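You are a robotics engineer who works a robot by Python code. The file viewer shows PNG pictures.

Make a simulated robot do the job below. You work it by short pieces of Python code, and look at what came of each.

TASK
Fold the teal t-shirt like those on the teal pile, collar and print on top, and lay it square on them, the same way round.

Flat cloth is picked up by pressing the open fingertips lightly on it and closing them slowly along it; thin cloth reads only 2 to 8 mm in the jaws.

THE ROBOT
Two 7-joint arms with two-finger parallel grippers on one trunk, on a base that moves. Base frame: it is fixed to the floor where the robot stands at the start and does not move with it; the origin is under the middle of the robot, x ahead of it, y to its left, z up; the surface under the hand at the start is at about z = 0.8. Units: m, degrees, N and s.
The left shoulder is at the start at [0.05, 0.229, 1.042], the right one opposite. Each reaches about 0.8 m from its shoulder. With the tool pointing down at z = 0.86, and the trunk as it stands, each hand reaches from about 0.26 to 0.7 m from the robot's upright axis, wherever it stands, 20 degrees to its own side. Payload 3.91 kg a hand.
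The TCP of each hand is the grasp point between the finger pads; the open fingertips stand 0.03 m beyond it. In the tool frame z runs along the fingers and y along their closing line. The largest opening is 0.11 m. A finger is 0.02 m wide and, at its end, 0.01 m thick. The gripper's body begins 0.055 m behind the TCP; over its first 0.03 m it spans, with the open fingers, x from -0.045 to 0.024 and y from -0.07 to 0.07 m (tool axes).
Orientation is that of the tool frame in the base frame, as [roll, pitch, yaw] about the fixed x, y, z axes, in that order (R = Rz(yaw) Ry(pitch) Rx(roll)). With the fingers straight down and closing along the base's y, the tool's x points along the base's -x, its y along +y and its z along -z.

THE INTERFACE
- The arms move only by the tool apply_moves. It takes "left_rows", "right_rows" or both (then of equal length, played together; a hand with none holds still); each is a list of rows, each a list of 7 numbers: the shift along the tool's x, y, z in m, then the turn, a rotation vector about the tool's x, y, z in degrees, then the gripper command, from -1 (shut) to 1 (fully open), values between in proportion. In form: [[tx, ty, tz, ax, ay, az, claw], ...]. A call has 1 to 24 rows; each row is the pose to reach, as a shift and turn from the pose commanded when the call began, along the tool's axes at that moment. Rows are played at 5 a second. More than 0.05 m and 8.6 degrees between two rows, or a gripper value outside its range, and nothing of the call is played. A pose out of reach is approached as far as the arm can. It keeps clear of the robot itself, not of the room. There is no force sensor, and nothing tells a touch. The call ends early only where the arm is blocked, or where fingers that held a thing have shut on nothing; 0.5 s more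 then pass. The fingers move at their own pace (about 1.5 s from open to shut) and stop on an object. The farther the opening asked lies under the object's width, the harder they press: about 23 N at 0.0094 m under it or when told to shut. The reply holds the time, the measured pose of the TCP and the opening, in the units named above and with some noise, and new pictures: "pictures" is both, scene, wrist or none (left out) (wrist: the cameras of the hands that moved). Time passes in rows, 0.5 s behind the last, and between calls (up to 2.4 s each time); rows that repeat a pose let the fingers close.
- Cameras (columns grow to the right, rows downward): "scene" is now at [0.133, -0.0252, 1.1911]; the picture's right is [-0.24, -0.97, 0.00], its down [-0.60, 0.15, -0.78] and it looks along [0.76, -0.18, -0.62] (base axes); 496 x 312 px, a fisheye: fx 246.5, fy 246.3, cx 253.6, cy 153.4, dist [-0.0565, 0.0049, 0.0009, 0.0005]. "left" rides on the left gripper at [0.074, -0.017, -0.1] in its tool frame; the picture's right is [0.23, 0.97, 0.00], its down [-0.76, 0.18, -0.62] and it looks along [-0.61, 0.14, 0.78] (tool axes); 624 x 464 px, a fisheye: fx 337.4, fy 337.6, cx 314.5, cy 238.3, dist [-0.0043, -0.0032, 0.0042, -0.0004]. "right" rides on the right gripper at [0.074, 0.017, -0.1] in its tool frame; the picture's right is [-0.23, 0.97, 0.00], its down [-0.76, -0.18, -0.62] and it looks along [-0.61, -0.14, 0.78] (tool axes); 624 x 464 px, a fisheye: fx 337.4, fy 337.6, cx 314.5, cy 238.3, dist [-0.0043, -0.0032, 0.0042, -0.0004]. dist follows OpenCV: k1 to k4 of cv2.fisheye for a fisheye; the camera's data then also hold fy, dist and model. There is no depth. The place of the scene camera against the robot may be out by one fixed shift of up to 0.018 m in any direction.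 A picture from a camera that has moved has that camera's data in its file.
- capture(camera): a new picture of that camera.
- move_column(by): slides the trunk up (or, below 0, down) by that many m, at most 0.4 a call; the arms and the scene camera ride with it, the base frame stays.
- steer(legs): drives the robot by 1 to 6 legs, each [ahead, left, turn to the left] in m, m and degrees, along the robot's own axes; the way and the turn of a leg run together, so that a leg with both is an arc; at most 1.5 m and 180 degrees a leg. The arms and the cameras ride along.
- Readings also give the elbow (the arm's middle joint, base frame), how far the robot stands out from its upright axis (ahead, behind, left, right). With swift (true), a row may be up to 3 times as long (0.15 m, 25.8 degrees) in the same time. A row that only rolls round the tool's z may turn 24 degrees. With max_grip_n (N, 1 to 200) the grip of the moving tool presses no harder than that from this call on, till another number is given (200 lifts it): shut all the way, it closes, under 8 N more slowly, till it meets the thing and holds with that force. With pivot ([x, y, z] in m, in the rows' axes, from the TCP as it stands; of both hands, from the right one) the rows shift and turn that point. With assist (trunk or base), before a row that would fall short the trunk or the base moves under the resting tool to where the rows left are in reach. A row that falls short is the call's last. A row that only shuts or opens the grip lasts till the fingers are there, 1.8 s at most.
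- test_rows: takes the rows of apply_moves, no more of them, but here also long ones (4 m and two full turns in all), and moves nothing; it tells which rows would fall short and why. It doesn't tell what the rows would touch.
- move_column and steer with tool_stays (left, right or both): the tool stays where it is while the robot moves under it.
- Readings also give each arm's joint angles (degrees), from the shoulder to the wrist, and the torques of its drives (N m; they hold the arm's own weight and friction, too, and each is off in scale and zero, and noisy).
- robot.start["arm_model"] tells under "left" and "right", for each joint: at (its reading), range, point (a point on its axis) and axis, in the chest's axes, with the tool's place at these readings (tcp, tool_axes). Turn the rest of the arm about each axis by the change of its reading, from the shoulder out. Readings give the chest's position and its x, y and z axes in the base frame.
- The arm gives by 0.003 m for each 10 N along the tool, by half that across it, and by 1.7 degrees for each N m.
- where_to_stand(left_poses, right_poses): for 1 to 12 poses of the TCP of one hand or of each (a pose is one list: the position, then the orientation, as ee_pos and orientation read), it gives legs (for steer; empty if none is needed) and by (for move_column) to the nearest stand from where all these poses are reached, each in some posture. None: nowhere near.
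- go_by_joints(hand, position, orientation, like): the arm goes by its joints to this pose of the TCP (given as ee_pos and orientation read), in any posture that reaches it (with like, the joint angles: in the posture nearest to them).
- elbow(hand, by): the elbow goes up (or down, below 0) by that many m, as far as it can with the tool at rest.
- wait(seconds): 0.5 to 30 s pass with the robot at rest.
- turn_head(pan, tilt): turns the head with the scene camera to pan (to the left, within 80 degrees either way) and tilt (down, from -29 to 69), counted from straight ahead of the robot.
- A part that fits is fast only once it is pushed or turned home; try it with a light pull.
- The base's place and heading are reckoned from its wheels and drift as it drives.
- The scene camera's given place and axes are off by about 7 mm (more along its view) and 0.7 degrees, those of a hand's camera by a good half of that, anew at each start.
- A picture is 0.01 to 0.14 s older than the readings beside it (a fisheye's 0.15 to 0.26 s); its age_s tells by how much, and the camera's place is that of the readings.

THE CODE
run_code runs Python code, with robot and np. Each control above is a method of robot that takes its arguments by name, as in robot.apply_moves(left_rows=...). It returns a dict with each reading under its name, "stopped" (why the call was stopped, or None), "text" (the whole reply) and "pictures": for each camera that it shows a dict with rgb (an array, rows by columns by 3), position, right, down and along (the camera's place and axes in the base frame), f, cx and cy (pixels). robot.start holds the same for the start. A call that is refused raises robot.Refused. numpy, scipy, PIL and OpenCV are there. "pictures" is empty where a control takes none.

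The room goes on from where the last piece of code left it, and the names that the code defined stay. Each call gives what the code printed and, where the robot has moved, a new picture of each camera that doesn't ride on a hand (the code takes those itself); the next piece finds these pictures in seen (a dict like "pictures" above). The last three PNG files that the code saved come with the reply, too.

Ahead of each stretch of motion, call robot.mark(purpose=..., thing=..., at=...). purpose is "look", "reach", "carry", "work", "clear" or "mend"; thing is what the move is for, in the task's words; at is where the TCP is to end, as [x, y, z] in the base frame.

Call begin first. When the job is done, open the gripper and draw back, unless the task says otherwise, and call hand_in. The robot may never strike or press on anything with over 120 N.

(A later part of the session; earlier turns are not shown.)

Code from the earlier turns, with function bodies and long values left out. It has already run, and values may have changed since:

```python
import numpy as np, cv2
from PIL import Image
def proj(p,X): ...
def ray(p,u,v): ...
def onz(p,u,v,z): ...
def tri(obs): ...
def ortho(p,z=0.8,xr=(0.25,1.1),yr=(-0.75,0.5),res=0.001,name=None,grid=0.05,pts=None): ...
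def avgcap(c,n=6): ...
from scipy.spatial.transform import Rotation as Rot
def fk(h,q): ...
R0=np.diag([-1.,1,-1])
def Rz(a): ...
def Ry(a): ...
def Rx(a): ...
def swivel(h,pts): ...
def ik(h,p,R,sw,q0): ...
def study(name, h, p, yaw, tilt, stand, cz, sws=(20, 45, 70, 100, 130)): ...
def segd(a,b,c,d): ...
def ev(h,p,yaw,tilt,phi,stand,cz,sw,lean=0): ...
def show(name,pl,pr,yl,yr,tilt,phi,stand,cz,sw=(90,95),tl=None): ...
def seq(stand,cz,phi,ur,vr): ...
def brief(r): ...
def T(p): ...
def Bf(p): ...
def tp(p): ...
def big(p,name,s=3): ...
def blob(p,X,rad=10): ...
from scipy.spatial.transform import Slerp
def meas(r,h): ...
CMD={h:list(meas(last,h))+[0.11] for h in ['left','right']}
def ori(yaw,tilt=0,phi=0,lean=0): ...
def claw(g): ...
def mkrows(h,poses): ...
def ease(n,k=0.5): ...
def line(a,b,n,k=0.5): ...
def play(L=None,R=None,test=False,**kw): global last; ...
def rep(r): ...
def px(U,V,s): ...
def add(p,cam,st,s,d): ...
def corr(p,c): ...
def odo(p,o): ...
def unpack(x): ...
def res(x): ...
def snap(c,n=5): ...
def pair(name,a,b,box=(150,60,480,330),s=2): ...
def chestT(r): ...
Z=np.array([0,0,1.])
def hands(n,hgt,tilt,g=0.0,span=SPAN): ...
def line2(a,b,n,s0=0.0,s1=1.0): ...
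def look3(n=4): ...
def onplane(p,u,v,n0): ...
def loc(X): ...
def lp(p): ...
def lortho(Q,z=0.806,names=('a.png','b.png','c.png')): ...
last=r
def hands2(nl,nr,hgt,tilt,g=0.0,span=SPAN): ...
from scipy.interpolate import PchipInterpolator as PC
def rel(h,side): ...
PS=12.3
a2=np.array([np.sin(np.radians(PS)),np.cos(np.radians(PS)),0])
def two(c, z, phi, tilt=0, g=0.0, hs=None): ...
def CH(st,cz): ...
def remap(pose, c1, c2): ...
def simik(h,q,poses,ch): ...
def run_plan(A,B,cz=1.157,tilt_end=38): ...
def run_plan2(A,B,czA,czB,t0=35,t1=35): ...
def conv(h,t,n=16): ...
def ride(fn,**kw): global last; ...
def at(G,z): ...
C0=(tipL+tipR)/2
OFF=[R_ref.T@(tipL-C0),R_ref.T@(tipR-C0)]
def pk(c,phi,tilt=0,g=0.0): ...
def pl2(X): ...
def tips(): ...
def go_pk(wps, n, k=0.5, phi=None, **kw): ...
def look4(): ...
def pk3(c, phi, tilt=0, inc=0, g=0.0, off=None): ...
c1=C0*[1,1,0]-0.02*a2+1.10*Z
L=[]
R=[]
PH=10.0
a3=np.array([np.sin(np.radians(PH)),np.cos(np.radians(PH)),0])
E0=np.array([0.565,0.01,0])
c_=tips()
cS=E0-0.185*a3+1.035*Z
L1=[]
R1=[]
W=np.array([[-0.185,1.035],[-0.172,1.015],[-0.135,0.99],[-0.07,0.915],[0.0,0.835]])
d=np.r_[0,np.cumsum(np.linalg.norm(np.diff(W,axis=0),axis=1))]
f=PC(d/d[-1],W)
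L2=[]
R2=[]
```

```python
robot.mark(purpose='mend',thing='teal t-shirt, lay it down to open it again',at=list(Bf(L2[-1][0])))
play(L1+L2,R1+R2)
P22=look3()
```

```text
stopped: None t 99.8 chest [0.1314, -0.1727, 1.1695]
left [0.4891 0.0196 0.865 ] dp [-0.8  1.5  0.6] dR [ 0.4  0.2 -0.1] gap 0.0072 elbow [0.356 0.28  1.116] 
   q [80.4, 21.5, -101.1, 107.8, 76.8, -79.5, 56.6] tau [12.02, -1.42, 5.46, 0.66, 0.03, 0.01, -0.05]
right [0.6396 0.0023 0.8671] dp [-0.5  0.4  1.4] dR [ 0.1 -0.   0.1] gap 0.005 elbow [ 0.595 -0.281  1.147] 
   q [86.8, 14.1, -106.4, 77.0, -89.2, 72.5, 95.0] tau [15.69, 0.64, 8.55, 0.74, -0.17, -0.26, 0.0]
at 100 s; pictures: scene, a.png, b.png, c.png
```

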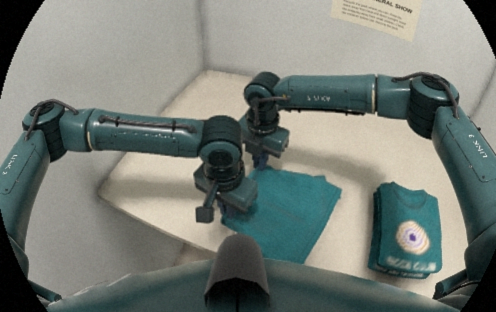

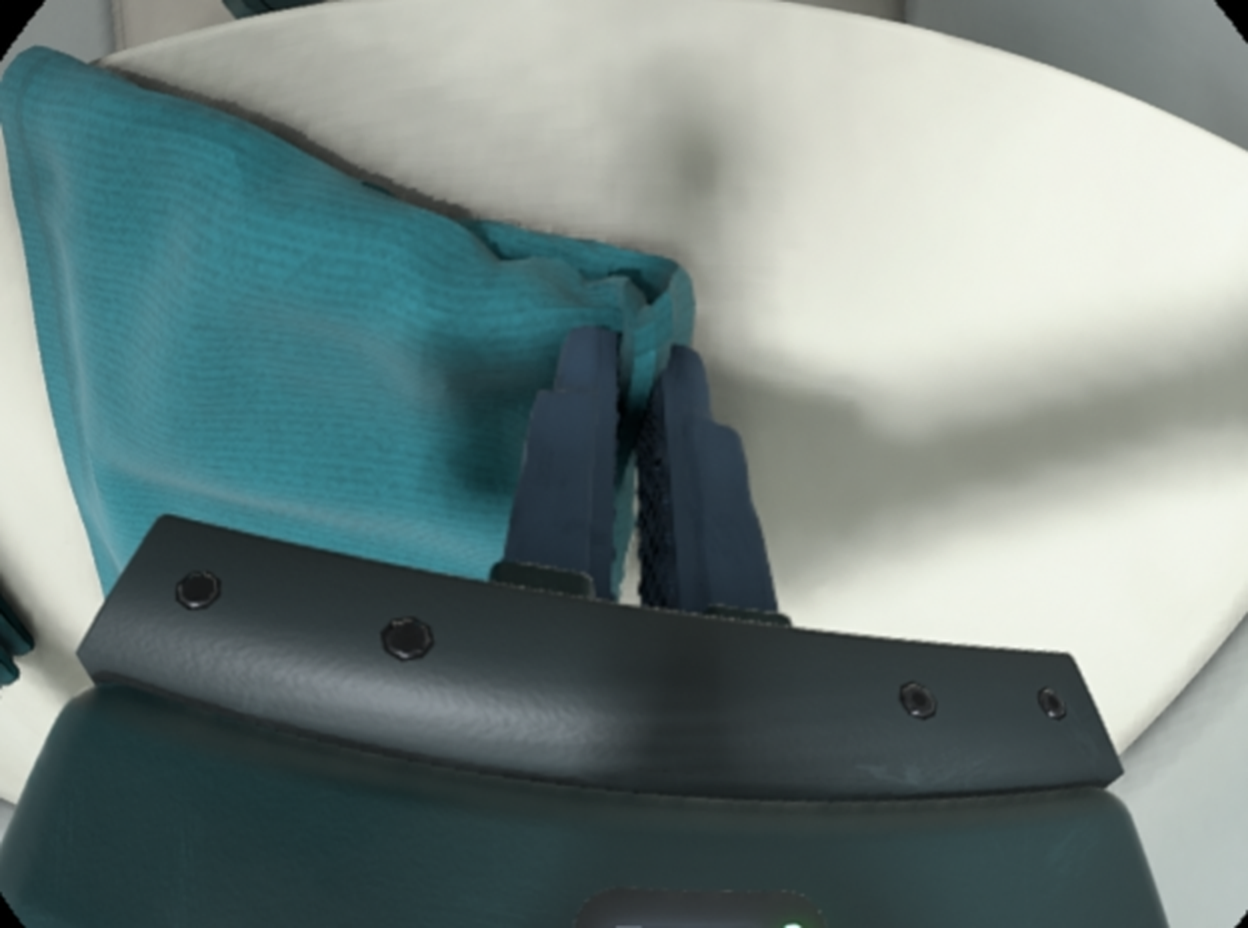

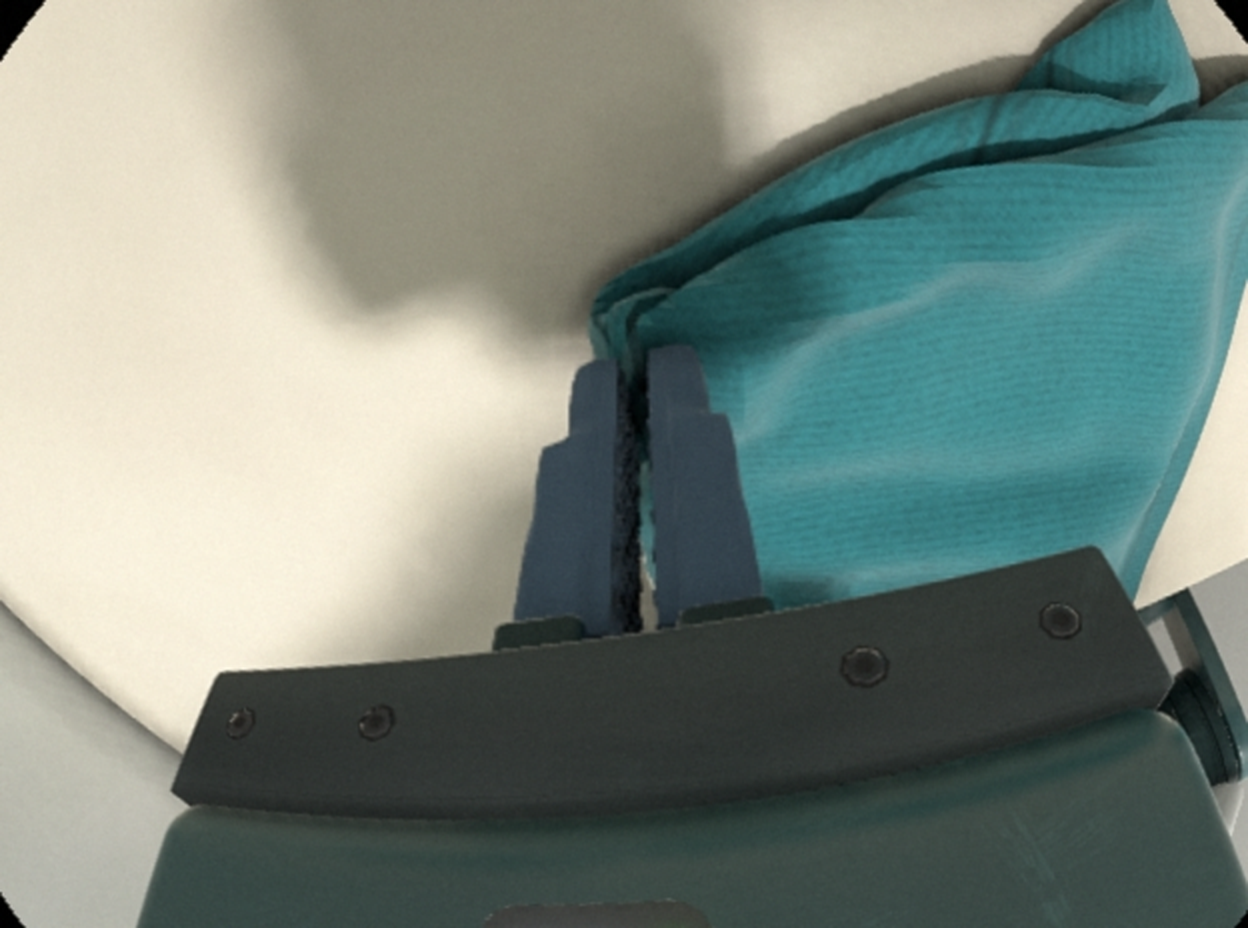

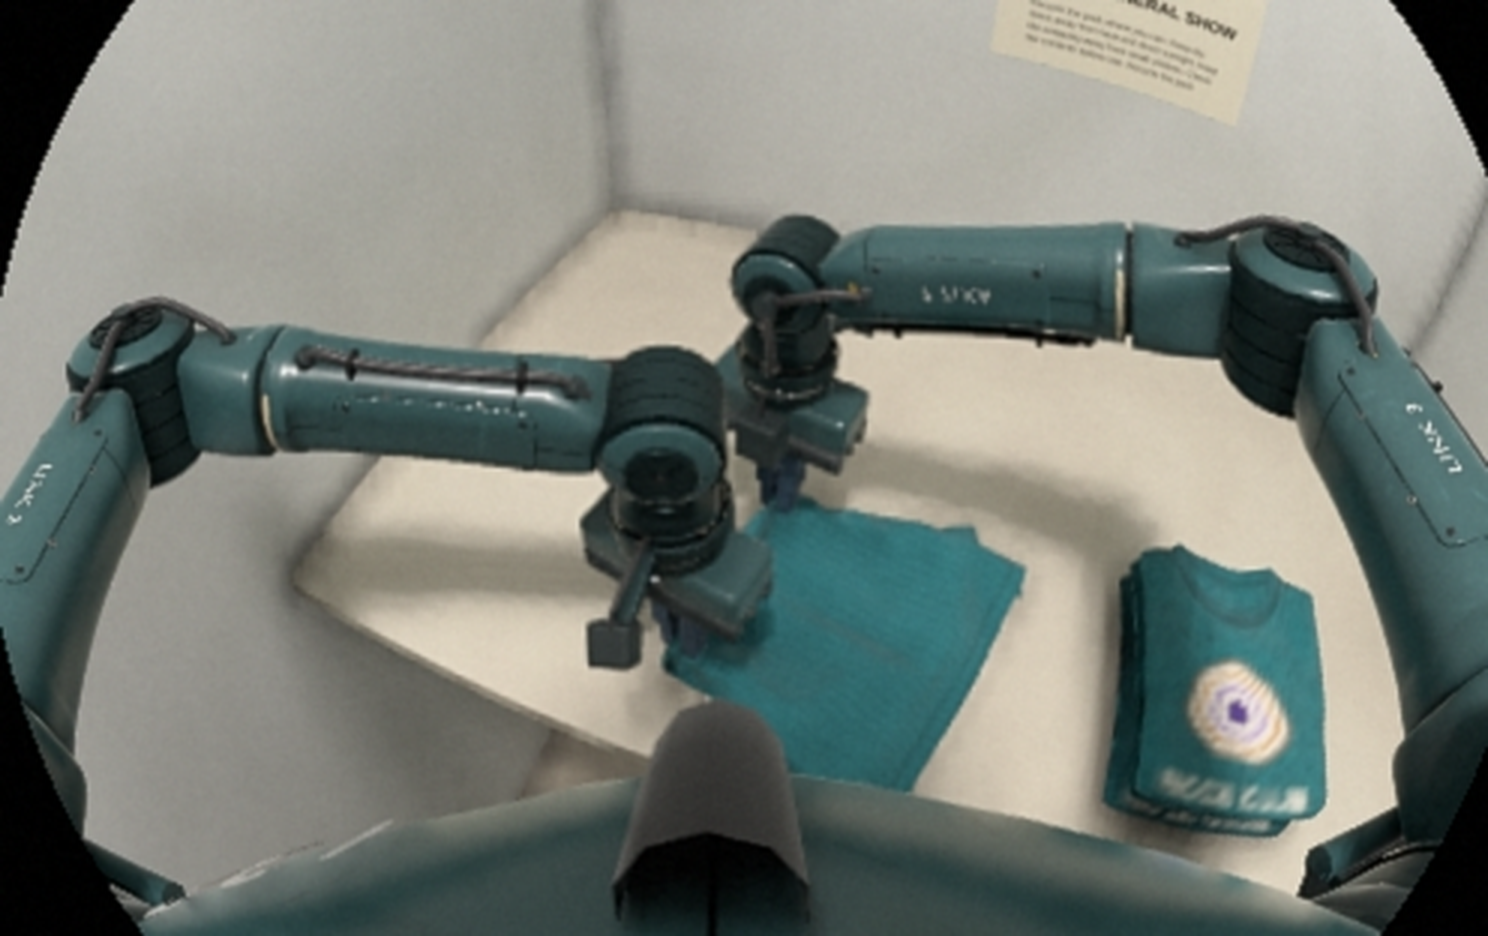

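```python
def rel_up(h,g=0.03,dz=0.10):
    p,Rm,_=CMD[h]
    out=[(p+[0,0,0.001],Rm,0.02),(p+[0,0,0.004],Rm,g),(p+[0,0,0.012],Rm,g)]
    return out+line(out[-1],(p+[0,0,dz],Rm,0.045),4,0.5)
robot.mark(purpose='mend',thing='teal t-shirt, let go and reach for its far hem corner',at=list(Bf((0.63,-0.22,0.92))))
play(rel_up('left'),rel_up('right'))
def leg_to(st):
    c,Bm=chestT(last); hd=np.degrees(np.arctan2(Bm[1,0],Bm[0,0])); dth=st[2]-hd
    d=Rz(-(hd+dth/2))@np.array([st[0]-c[0],st[1]-c[1],0]); return [float(d[0]),float(d[1]),float(dth)]
ride(robot.steer,legs=[leg_to((0.125,-0.167,10))])
L=line(CMD['left'],((0.56,0.06,0.965),ori(-55),0.045),13,0.5)
R=line(CMD['right'],((0.63,-0.22,0.94),ori(-100),0.045),18,0.5)
L=line(CMD['left'],((0.56,0.06,0.965),ori(-70),0.045),18,0.5)
play(L,R,test=True)
play(L,R)
P23=look3()
ortho(P23['scene'],z=0.812,xr=(0.38,0.8),yr=(-0.36,0.12),res=0.0005,grid=0.02,name='c.png')
```

```text
stopped: None t 101.7 chest [0.1316, -0.1723, 1.1716]
left [0.4895 0.0184 0.9646] dp [-0.4  0.3  0.2] dR [ 0.4 -0.1 -0.2] gap 0.0452 elbow [0.357 0.286 1.169] 
   q [89.8, 22.6, -92.9, 112.0, 88.5, -87.6, 57.4] tau [11.82, -0.46, 5.4, -0.1, 0.0, -0.06, 0.04]
right [0.6402 0.0017 0.9679] dp [ 0.1 -0.2  2.2] dR [ 0.3 -0.2  0.1] gap 0.045 elbow [ 0.596 -0.294  1.199] 
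   q [95.9, 16.6, -101.0, 81.4, -83.1, 81.4, 95.5] tau [15.92, 0.32, 9.23, 0.29, -0.02, 0.07, 0.01]
stopped: None t 102.9 chest [0.0953, -0.1864, 1.1716]
left [ 0.4826 -0.0712  0.9645] dp [-0.4  0.9  0.3] dR [ 0.4 -0.2 -0.2] gap 0.0452 elbow [0.406 0.218 1.169] 
   q [89.8, 22.6, -93.0, 111.9, 88.5, -87.6, 57.4] tau [11.61, -0.3, 5.22, -0.05, 0.01, 0.14, -0.07]
right [ 0.6263 -0.1183  0.9676] dp [-0.6 -0.1  2.1] dR [ 0.3 -0.2  0.1] gap 0.045 elbow [ 0.524 -0.4    1.199] 
   q [95.9, 16.6, -101.0, 81.5, -83.1, 81.4, 95.6] tau [15.66, 0.26, 8.93, -0.24, -0.05, 0.08, -0.1]
stand [ 0.126 -0.167  1.172] 10.1
every row is in reach
stopped: None t 106.9 chest [0.0947, -0.1869, 1.1742]
left [0.5601 0.0608 0.9666] dp [0.1 0.8 1.6] dR [ 0.4 -0.1 -0.2] gap 0.0452 elbow [0.358 0.283 1.17 ] 
   q [89.3, 37.5, -92.2, 99.3, 88.7, -87.7, -18.5] tau [12.34, 0.08, 5.61, 0.27, -0.07, -0.01, 0.05]
right [ 0.6289 -0.2207  0.9419] dp [-1.1 -0.7  1.9] dR [ 0.5 -0.2 -0.1] gap 0.045 elbow [ 0.506 -0.492  1.182] 
   q [92.6, 34.1, -101.1, 93.9, -88.6, 79.7, -10.3] tau [14.27, 0.42, 9.06, 0.5, -0.13, -0.17, 0.0]
at 107 s; pictures: scene, a.png, b.png, c.png
```

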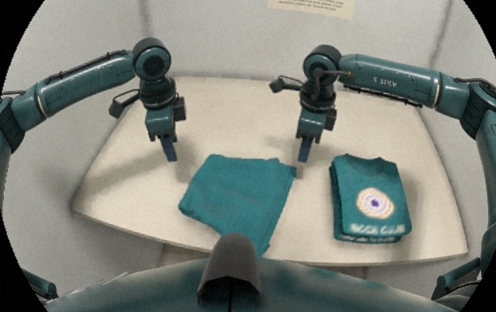

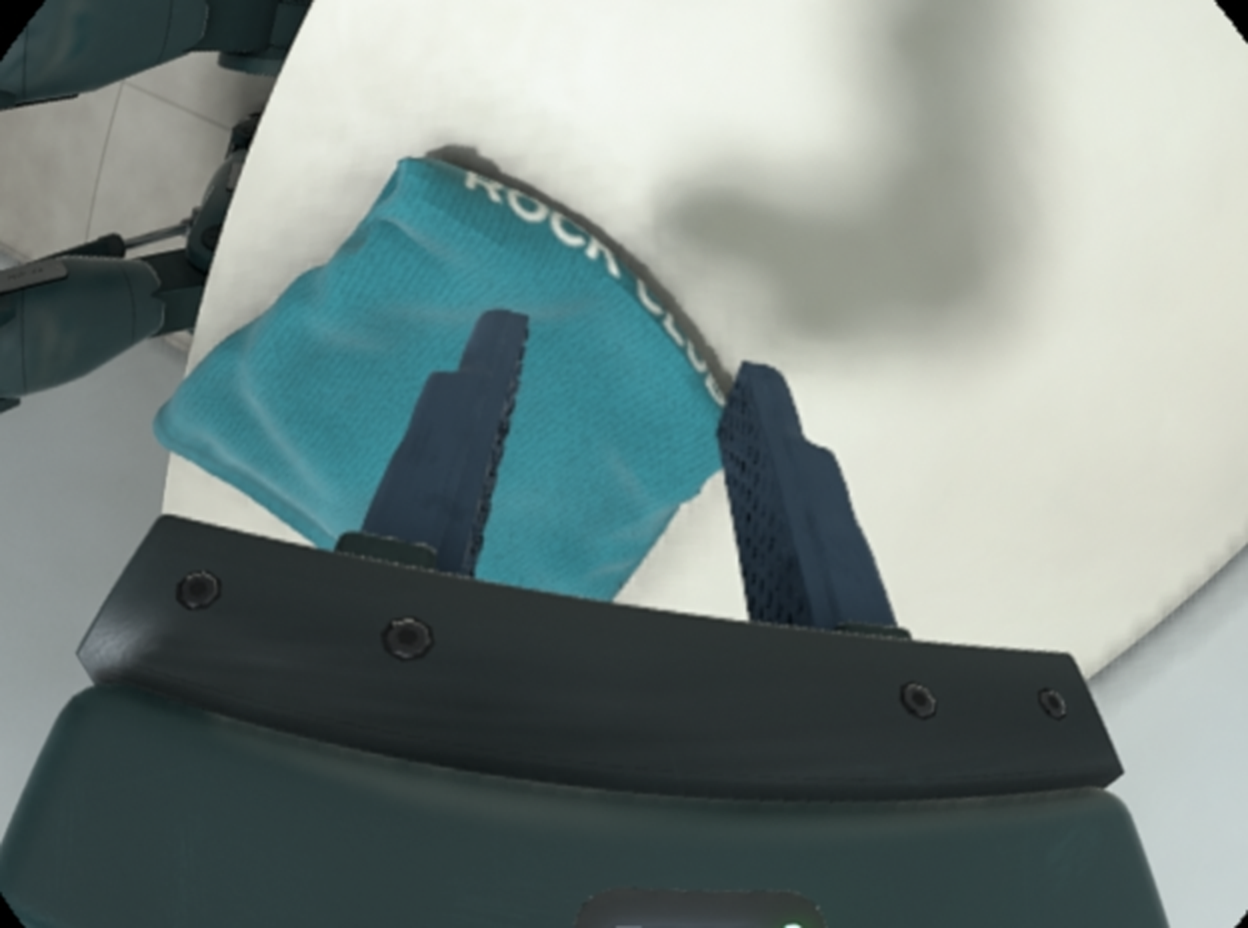

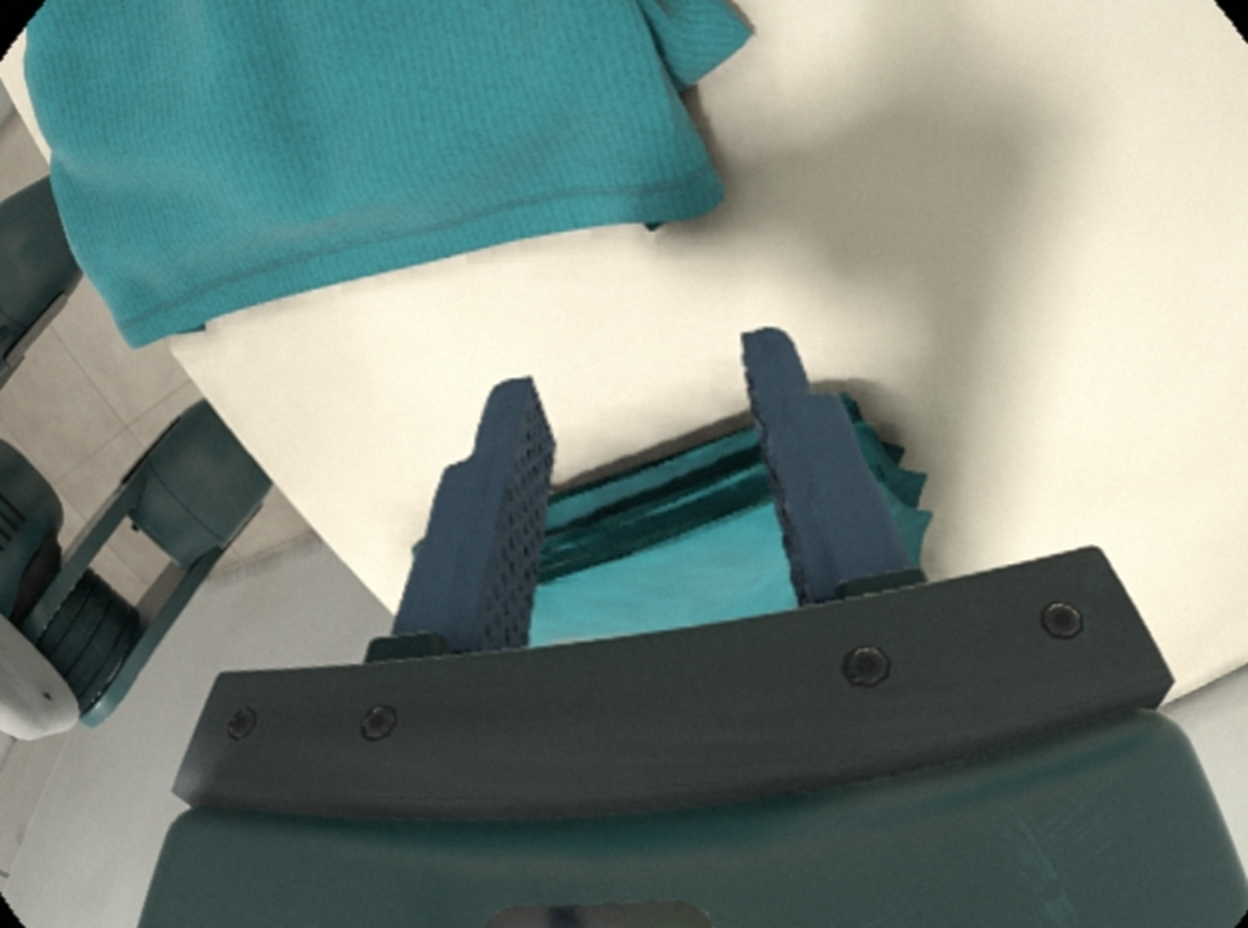

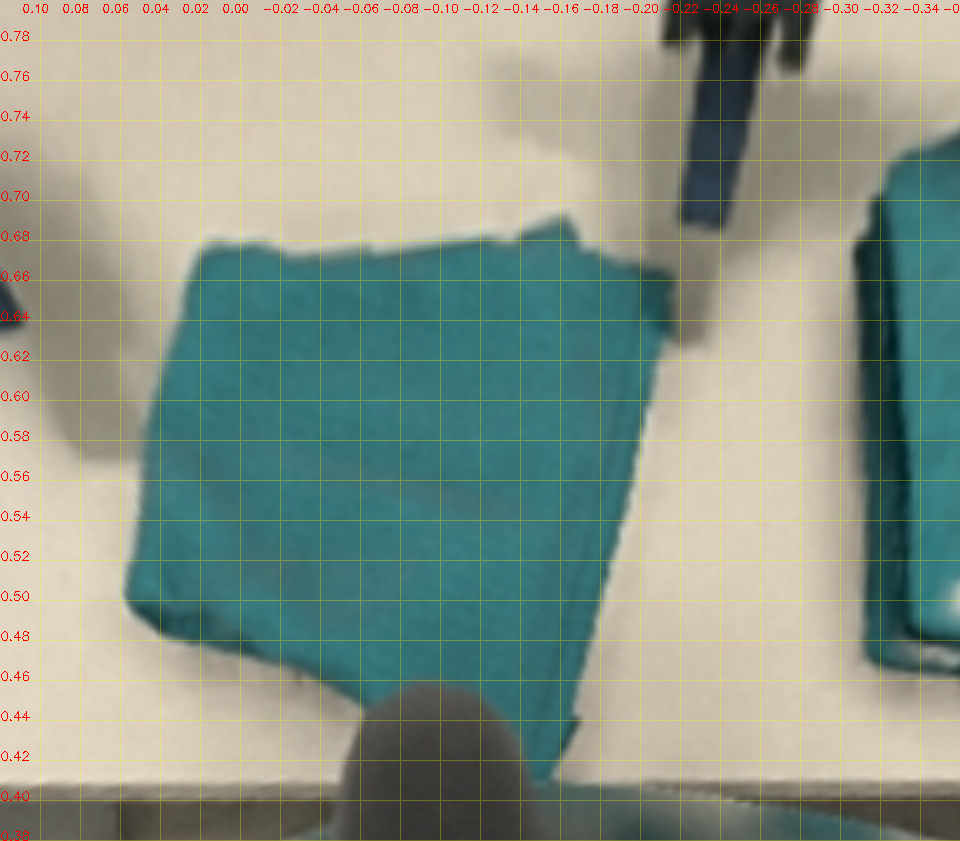

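```python
a=ortho(P23['right'],z=0.810,xr=(0.5,0.76),yr=(-0.3,-0.08),res=0.0003,grid=0.02,name='a.png')
```

```text
at 107 s; pictures: a.png
```

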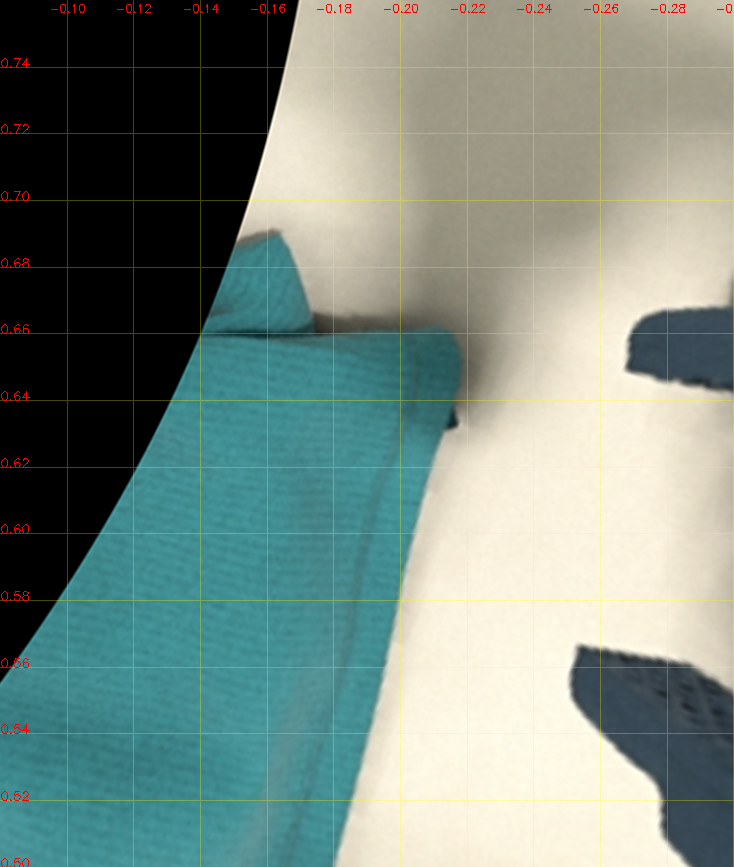

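```python
def down(h,G,Rm,g,z,n=4):
    S=line(CMD[h],(at(G,z+0.02),Rm,g),n); S+=line(S[-1],(at(G,z),Rm,g),3); return S
def shut(h,g0,dz=0.0):
    p,Rm,_=CMD[h]; gs=list(np.arange(g0-0.006,0.012,-0.006))+[0.0]
    return [(p+[0,0,dz*min(1,(i+1)/1)-0.00005*i],Rm,g) for i,g in enumerate(gs)]
GH=(0.602,-0.195); RH=ori(-103)
play(None,down('right',GH,RH,0.04,0.8325))
Q=snap('right'); big(Q,'a.png',2)
```

```text
stopped: None t 108.7 chest [0.0943, -0.1869, 1.1743]
left [0.5597 0.0605 0.967 ] dp [-0.3  0.5  2. ] dR [ 0.4 -0.2 -0.2] gap 0.0452 elbow [0.358 0.282 1.17 ] 
   q [89.3, 37.5, -92.2, 99.4, 88.6, -87.7, -18.4] tau [12.07, -0.4, 5.76, 0.26, -0.04, 0.04, 0.0]
right [ 0.6019 -0.1946  0.8357] dp [-0.1  0.4  3.2] dR [ 0.2 -0.3  0.1] gap 0.0389 elbow [ 0.512 -0.463  1.128] 
   q [81.7, 28.3, -105.8, 91.3, -98.4, 70.3, -1.5] tau [13.37, -0.3, 7.32, 1.09, -0.11, -0.18, 0.0]
at 109 s; pictures: scene, a.png
```

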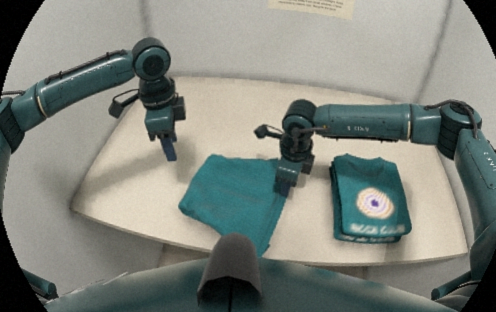

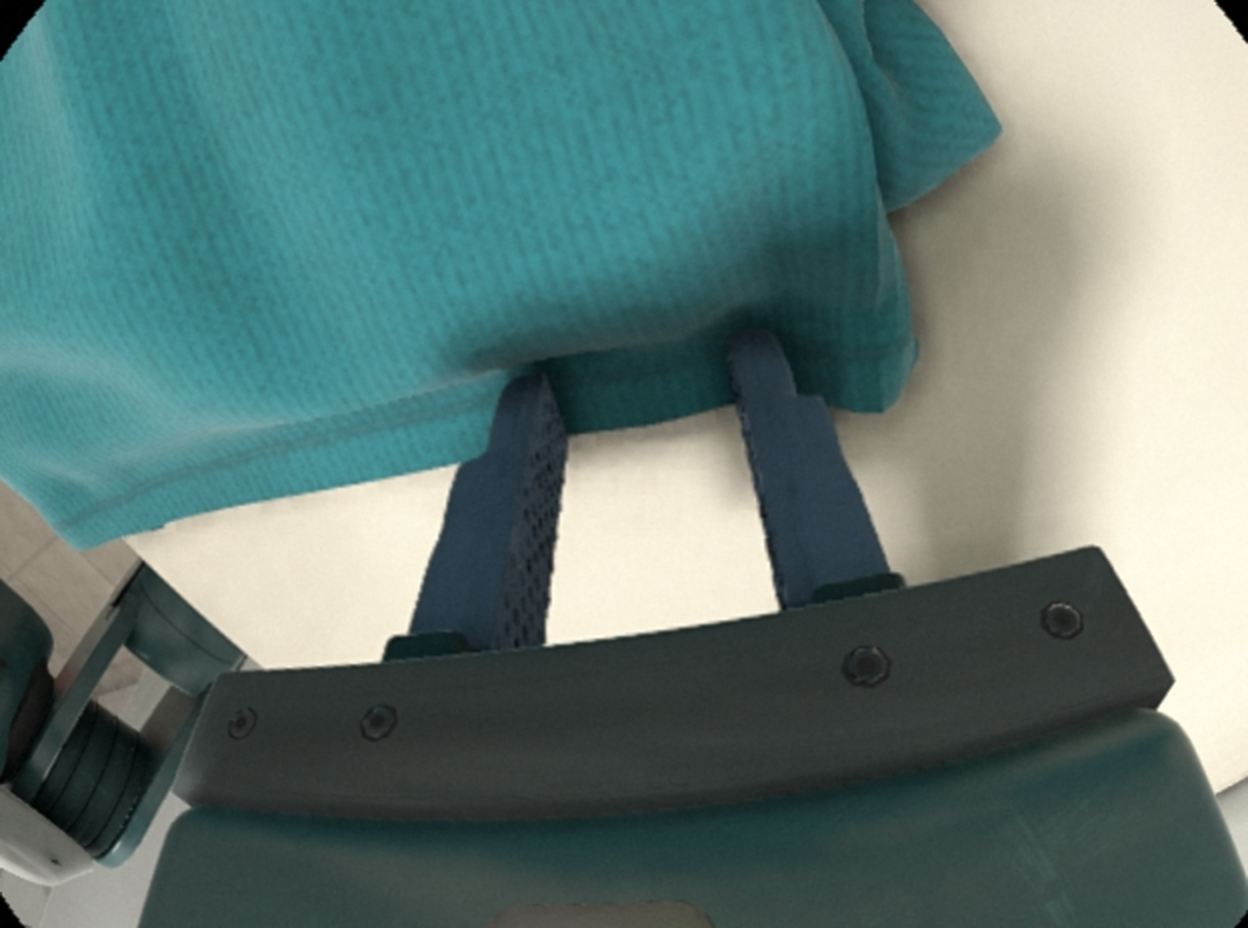

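```python
play(None,shut('right',0.04,-0.001))
def tippose(tip,Rm,g): return (np.array(tip,float)-0.03*Rm[:,2],Rm,g)
R=line(CMD['right'],tippose((0.595,-0.19,0.835),ori(-103,8),0.0),3,0.3); R+=line(R[-1],tippose((0.53,-0.17,0.885),ori(-103,35),0.0),7,0.4)
play(None,R)
P24=look3()
ortho(P24['scene'],z=0.812,xr=(0.38,0.8),yr=(-0.36,0.12),res=0.0005,grid=0.02,name='a.png')
```

```text
stopped: None t 111.3 chest [0.0944, -0.1869, 1.1742]
left [0.5598 0.0605 0.9668] dp [-0.2  0.5  1.8] dR [ 0.4 -0.2 -0.2] gap 0.0452 elbow [0.358 0.283 1.17 ] 
   q [89.3, 37.5, -92.2, 99.4, 88.7, -87.7, -18.4] tau [12.84, -0.39, 5.65, 0.48, -0.1, 0.09, -0.02]
right [ 0.6022 -0.1942  0.8356] dp [0.2 0.8 4.3] dR [ 0.5 -0.5  0.1] gap 0.0034 elbow [ 0.511 -0.464  1.128] 
   q [81.6, 28.5, -105.8, 91.6, -98.8, 70.0, -1.3] tau [12.53, 0.6, 6.91, 1.21, 0.0, -0.22, -0.06]
stopped: None t 113.8 chest [0.0947, -0.1868, 1.1712]
left [0.5601 0.0606 0.9667] dp [0.1 0.6 1.7] dR [ 0.4 -0.2 -0.2] gap 0.0452 elbow [0.358 0.283 1.169] 
   q [89.6, 37.5, -92.0, 99.4, 88.9, -88.0, -18.4] tau [12.38, -0.58, 5.44, 0.07, -0.01, 0.04, -0.02]
right [ 0.5119 -0.1708  0.9115] dp [-0.9 -0.8  1.9] dR [0.4 0.  0. ] gap 0.0032 elbow [ 0.523 -0.431  1.163] 
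   q [89.9, 22.1, -112.7, 128.4, -135.1, 90.6, 46.4] tau [11.36, 0.9, 7.23, 1.61, -0.54, 0.46, 0.01]
at 114 s; pictures: scene, b.png, c.png, a.png
```

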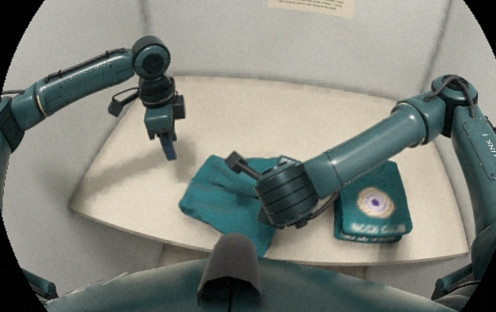

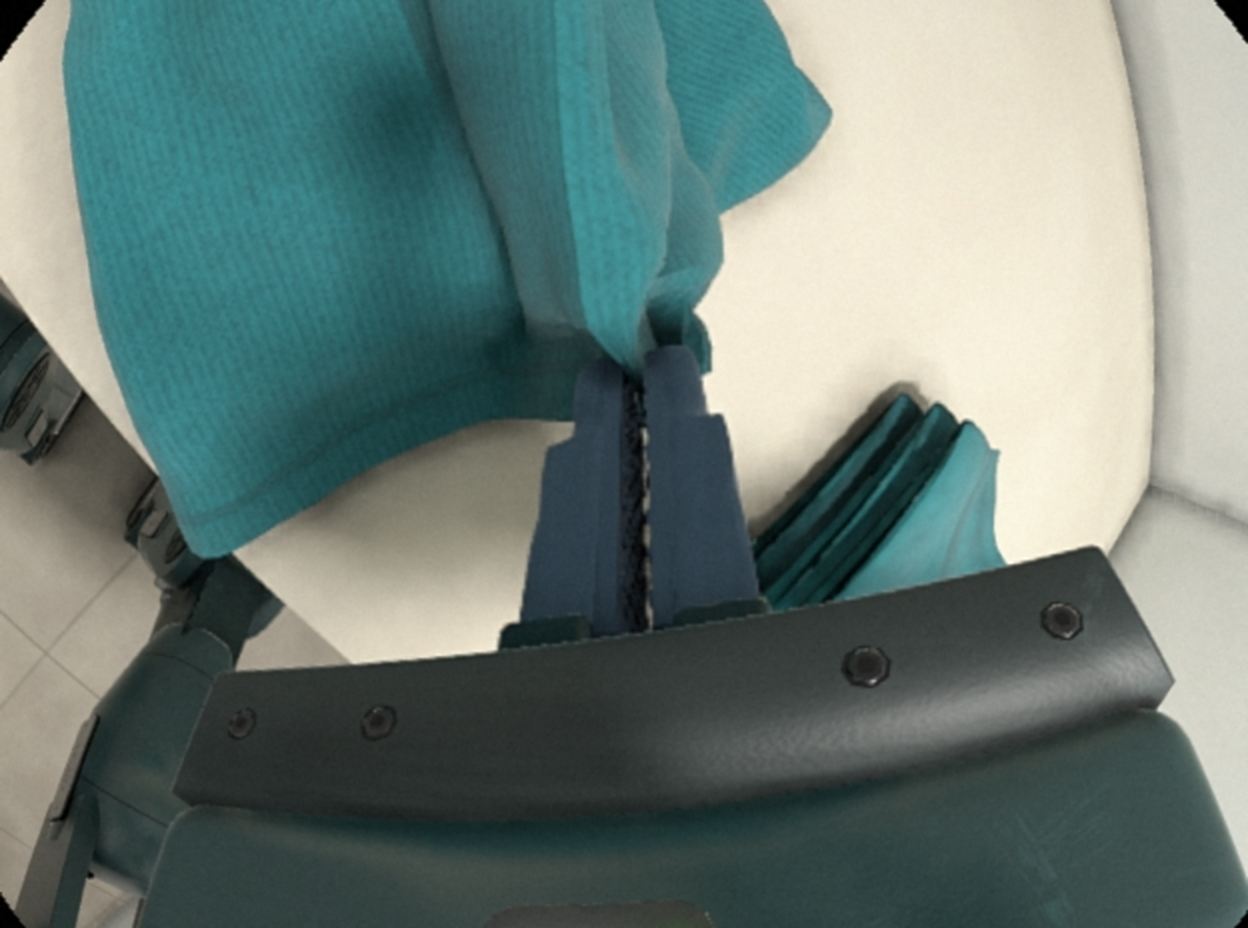

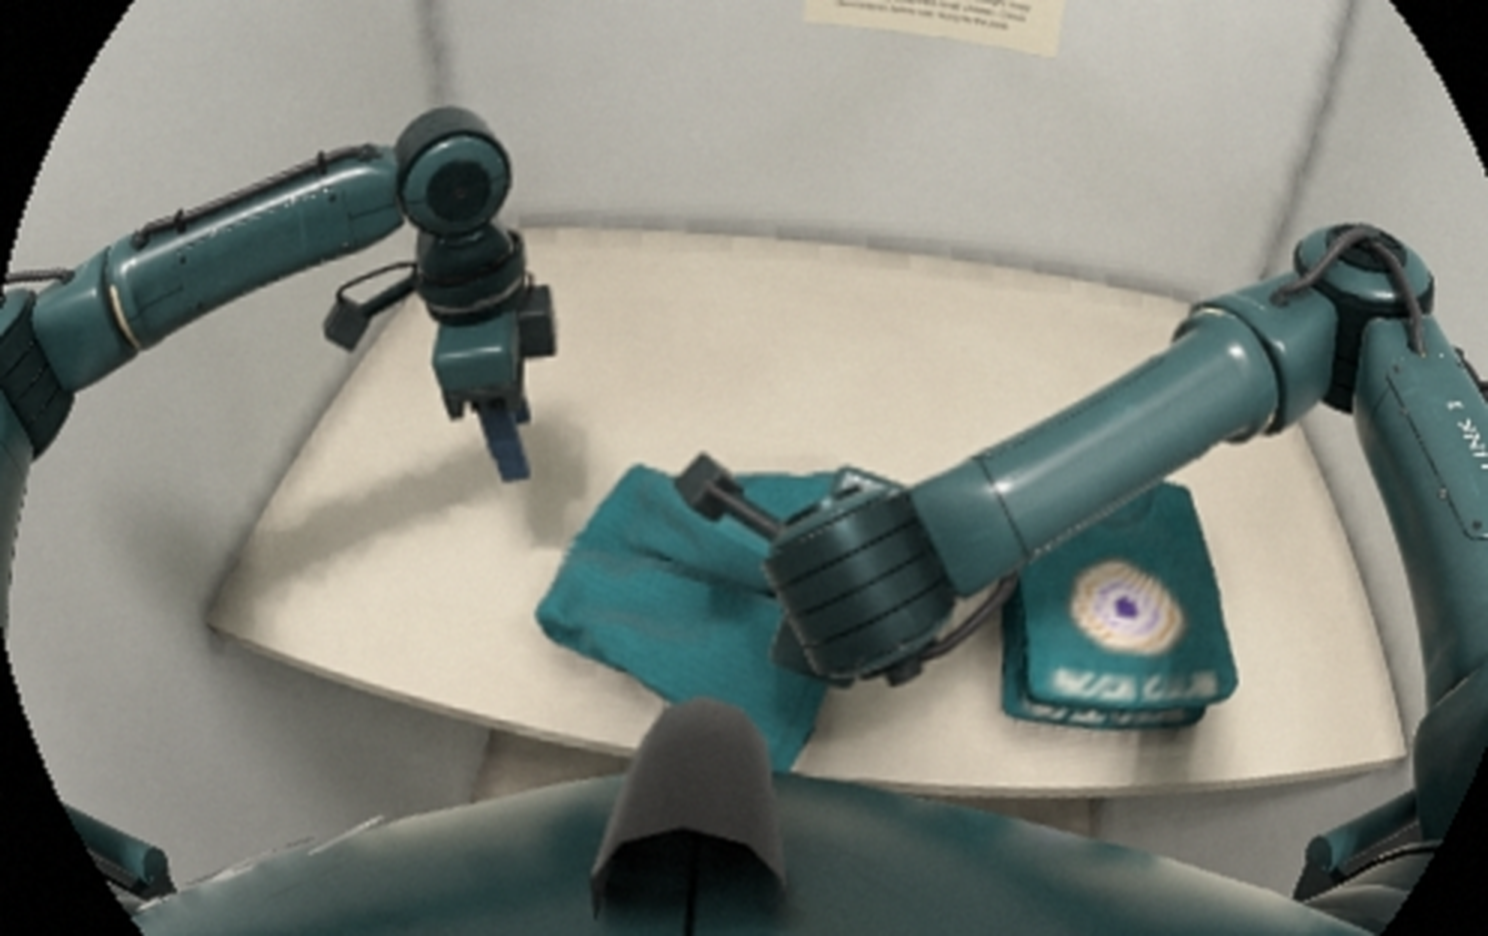

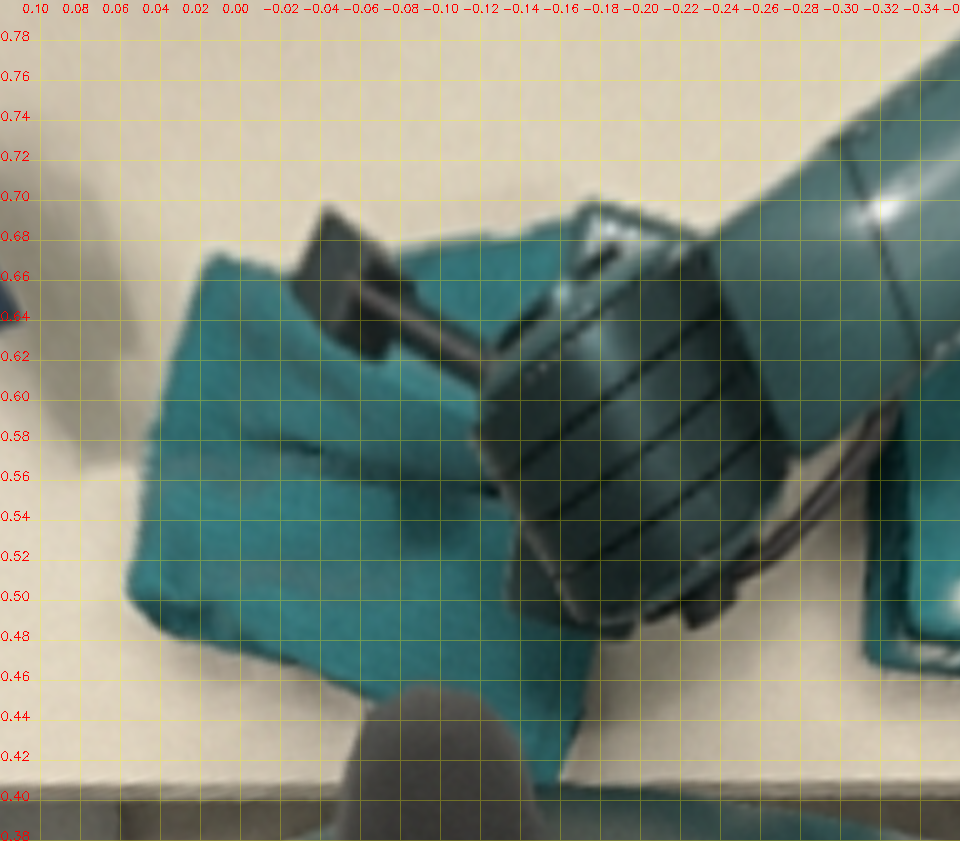

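```python
robot.mark(purpose='mend',thing='teal t-shirt, reach for its far shoulder',at=list(Bf((0.655,-0.15,0.84))))
L=line(CMD['left'],((0.66,-0.02,0.95),ori(-80),0.045),4,0.0); L+=line(L[-1],((0.66,-0.145,0.905),ori(-80),0.045),6,0.4)
from scipy.interpolate import CubicSpline
def spline(h,keys,n,k=0.6):
    ks=[CMD[h]]+keys; Pp=np.array([q[0] for q in ks],float); d=np.r_[0,np.cumsum(np.linalg.norm(np.diff(Pp,axis=0),axis=1)+1e-4)]; d/=d[-1]
    f=PC(d,Pp); sl=Slerp(d,Rot.from_matrix([q[1] for q in ks])); gs=[q[2] for q in ks]
    return [(f(s),sl(min(s,1)).as_matrix(),float(np.interp(s,d,gs))) for s in ease(n,k)]
L=spline('left',[((0.645,-0.03,0.95),ori(-76),0.045),((0.66,-0.145,0.905),ori(-80),0.045)],10)
play(L,None,test=True)
play(L,None)
Q=snap('left'); big(Q,'a.png',2); ortho(Q,z=0.811,xr=(0.54,0.76),yr=(-0.24,-0.02),res=0.0003,grid=0.02,name='b.png')
```

```text
every row is in reach
stopped: None t 116.8 chest [0.0948, -0.1868, 1.1765]
left [ 0.6596 -0.1453  0.9057] dp [-0.4 -0.3  0.7] dR [ 0.6  0.  -0.3] gap 0.0452 elbow [0.443 0.057 1.137] 
   q [82.9, -8.2, -95.2, 48.6, 87.0, -82.7, -33.1] tau [14.27, -1.79, 4.31, -0.14, -0.12, -0.08, -0.05]
right [ 0.5123 -0.1704  0.9114] dp [-0.5 -0.4  1.8] dR [0.4 0.  0. ] gap 0.0032 elbow [ 0.522 -0.43   1.166] 
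   q [89.4, 21.9, -113.4, 127.8, -135.8, 90.1, 46.7] tau [11.83, 0.78, 7.62, 1.58, -0.46, 0.41, -0.04]
at 117 s; pictures: scene, a.png, b.png
```

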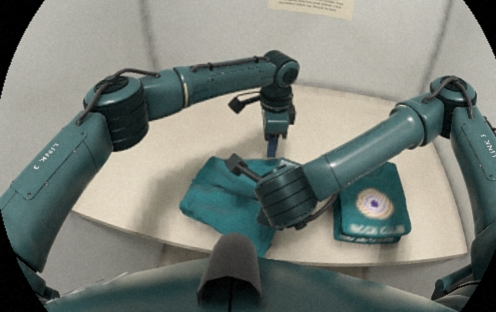

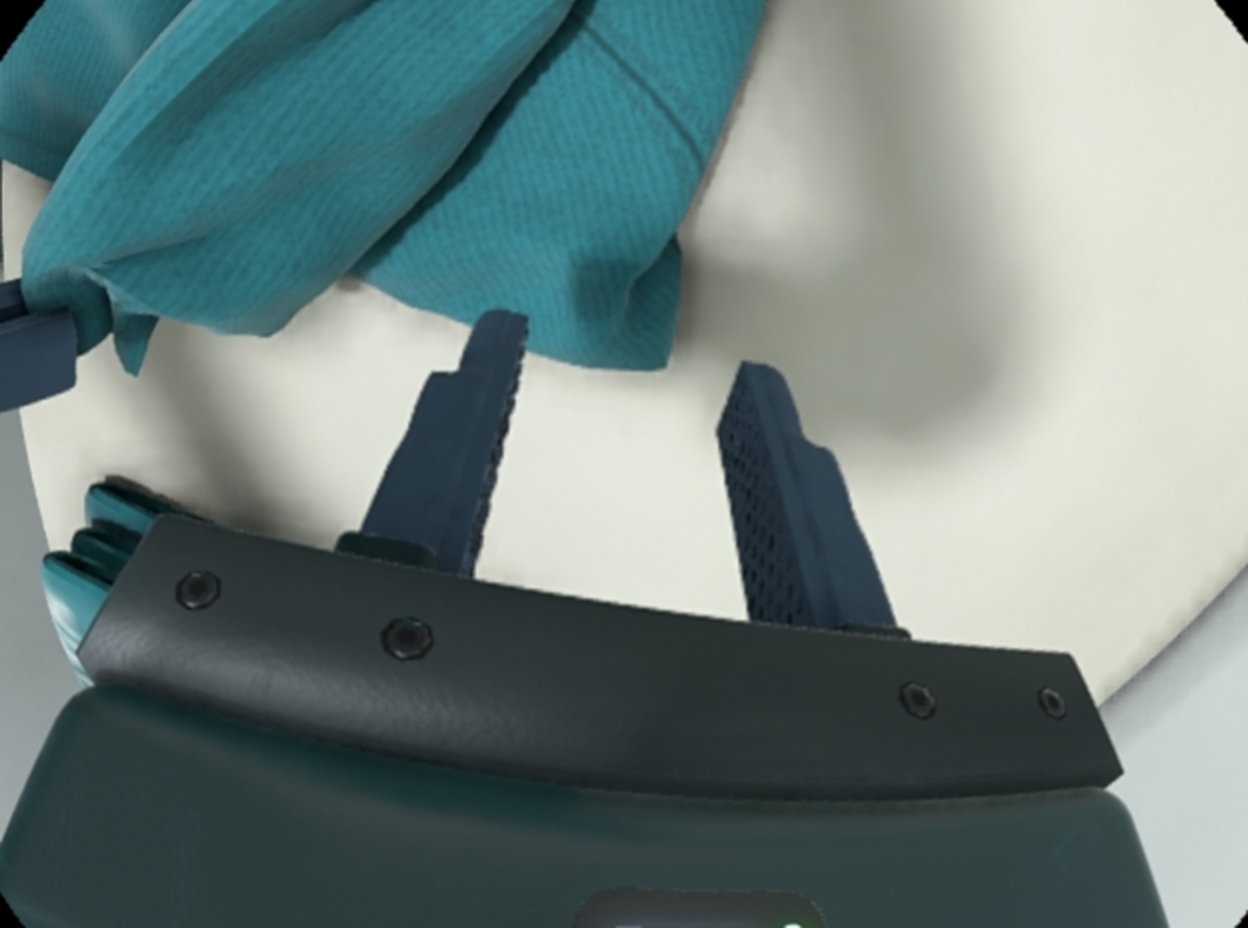

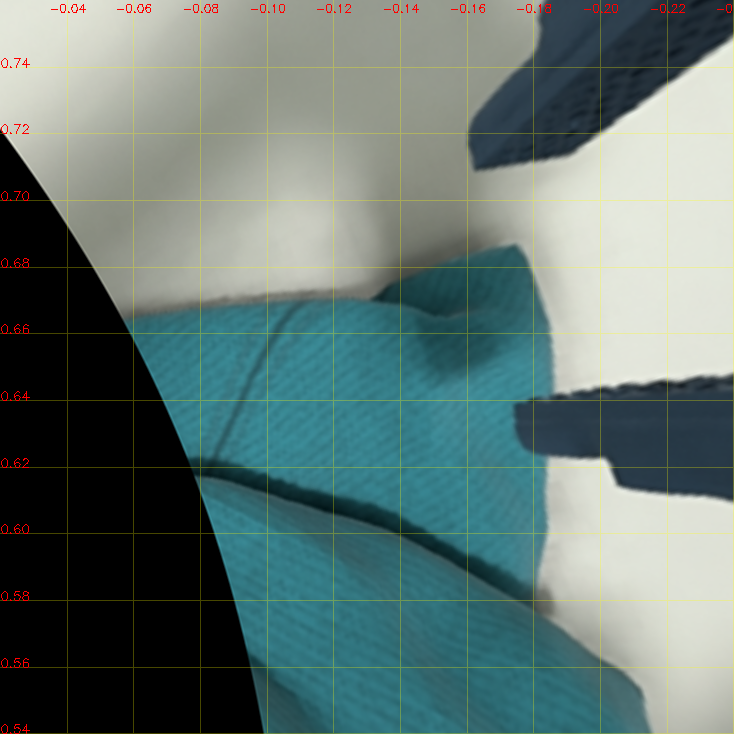

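```python
GS=(0.650,-0.160)
play(down('left',GS,ori(-88),0.04,0.833,3),None)
Q=snap('left'); big(Q,'a.png',1)
```

```text
stopped: None t 118.2 chest [0.0943, -0.1867, 1.1767]
left [ 0.6491 -0.1594  0.8353] dp [-0.9  0.6  2.3] dR [ 0.5 -0.1 -0.1] gap 0.0398 elbow [0.434 0.035 1.098] 
   q [75.1, -12.0, -97.4, 42.6, 82.7, -76.8, -41.9] tau [12.38, -2.33, 2.85, 0.53, -0.13, 0.1, -0.04]
right [ 0.5121 -0.1705  0.9117] dp [-0.7 -0.5  2.1] dR [0.4 0.  0. ] gap 0.0032 elbow [ 0.522 -0.43   1.166] 
   q [89.4, 21.9, -113.4, 127.8, -135.8, 90.1, 46.7] tau [11.45, 0.25, 7.36, 1.44, -0.52, 0.35, -0.02]
at 118 s; pictures: scene, a.png
```

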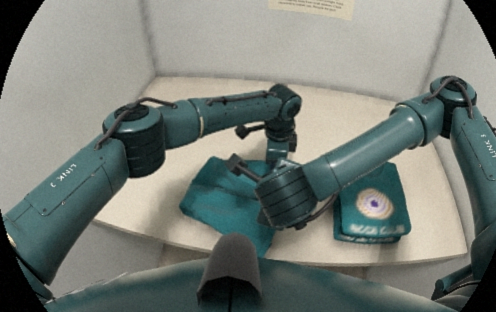

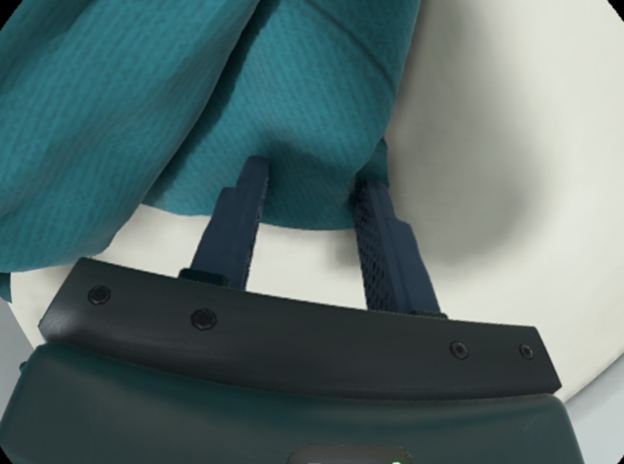

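```python
r=play(shut('left',0.04,-0.0012),None)
def keyed(h,keys,ts,n,k=0.5):
    ks=[CMD[h]]+keys; Pp=np.array([q[0] for q in ks],float); d=np.array([0]+list(ts),float)
    f=PC(d,Pp); sl=Slerp(d,Rot.from_matrix([q[1] for q in ks])); gs=[q[2] for q in ks]
    return [(f(s),sl(min(s,1)).as_matrix(),float(np.interp(s,d,gs))) for s in ease(n,k)]
if r['left_finger_gap']>0.002:
    robot.mark(purpose='mend',thing='teal t-shirt, open it in the air',at=list(Bf((0.61,0.18,1.27))))
    L=keyed('left',[tippose((0.66,-0.145,0.90),ori(-85),0),tippose((0.66,-0.07,1.02),ori(-62),0)],[0.5,1],10)
    R=keyed('right',[tippose((0.525,-0.18,0.95),ori(-103,32),0),tippose((0.52,-0.195,1.03),ori(-100,25),0)],[0.5,1],10)
    play(L,R,test=True); play(L,R)
    P25=look3()
```

```text
stopped: None t 120.6 chest [0.0944, -0.1868, 1.1767]
left [ 0.6488 -0.1598  0.8351] dp [-1.2  0.2  3.5] dR [ 0.5 -0.1 -0.5] gap 0.0066 elbow [0.434 0.035 1.097] 
   q [75.1, -12.0, -97.3, 42.5, 82.6, -76.9, -42.2] tau [11.47, -1.69, 1.88, 0.4, -0.18, 0.14, 0.04]
right [ 0.5119 -0.1706  0.9116] dp [-0.9 -0.6  2. ] dR [0.4 0.  0. ] gap 0.0032 elbow [ 0.522 -0.43   1.166] 
   q [89.4, 21.9, -113.4, 127.8, -135.8, 90.1, 46.7] tau [11.75, 0.41, 7.56, 1.5, -0.49, 0.39, -0.04]
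every row is in reach
stopped: None t 123.1 chest [0.0949, -0.1869, 1.1768]
left [ 0.6593 -0.0705  1.0513] dp [-0.7 -0.5  1.3] dR [ 0.2 -0.4 -0.3] gap 0.0065 elbow [0.437 0.13  1.208] 
   q [95.6, 5.4, -86.7, 61.3, 92.7, -96.0, -16.2] tau [15.32, -0.34, 4.62, -0.01, -0.13, -0.02, -0.01]
right [ 0.5057 -0.1967  1.0589] dp [-1.6 -1.7  1.7] dR [ 0.2 -0.3  0.1] gap 0.0032 elbow [ 0.499 -0.488  1.25 ] 
   q [105.9, 32.9, -93.0, 131.7, -100.2, 93.3, 28.3] tau [11.37, -0.17, 7.61, -0.41, -0.46, 0.17, -0.01]
at 124 s; pictures: scene, a.png, b.png, c.png
```

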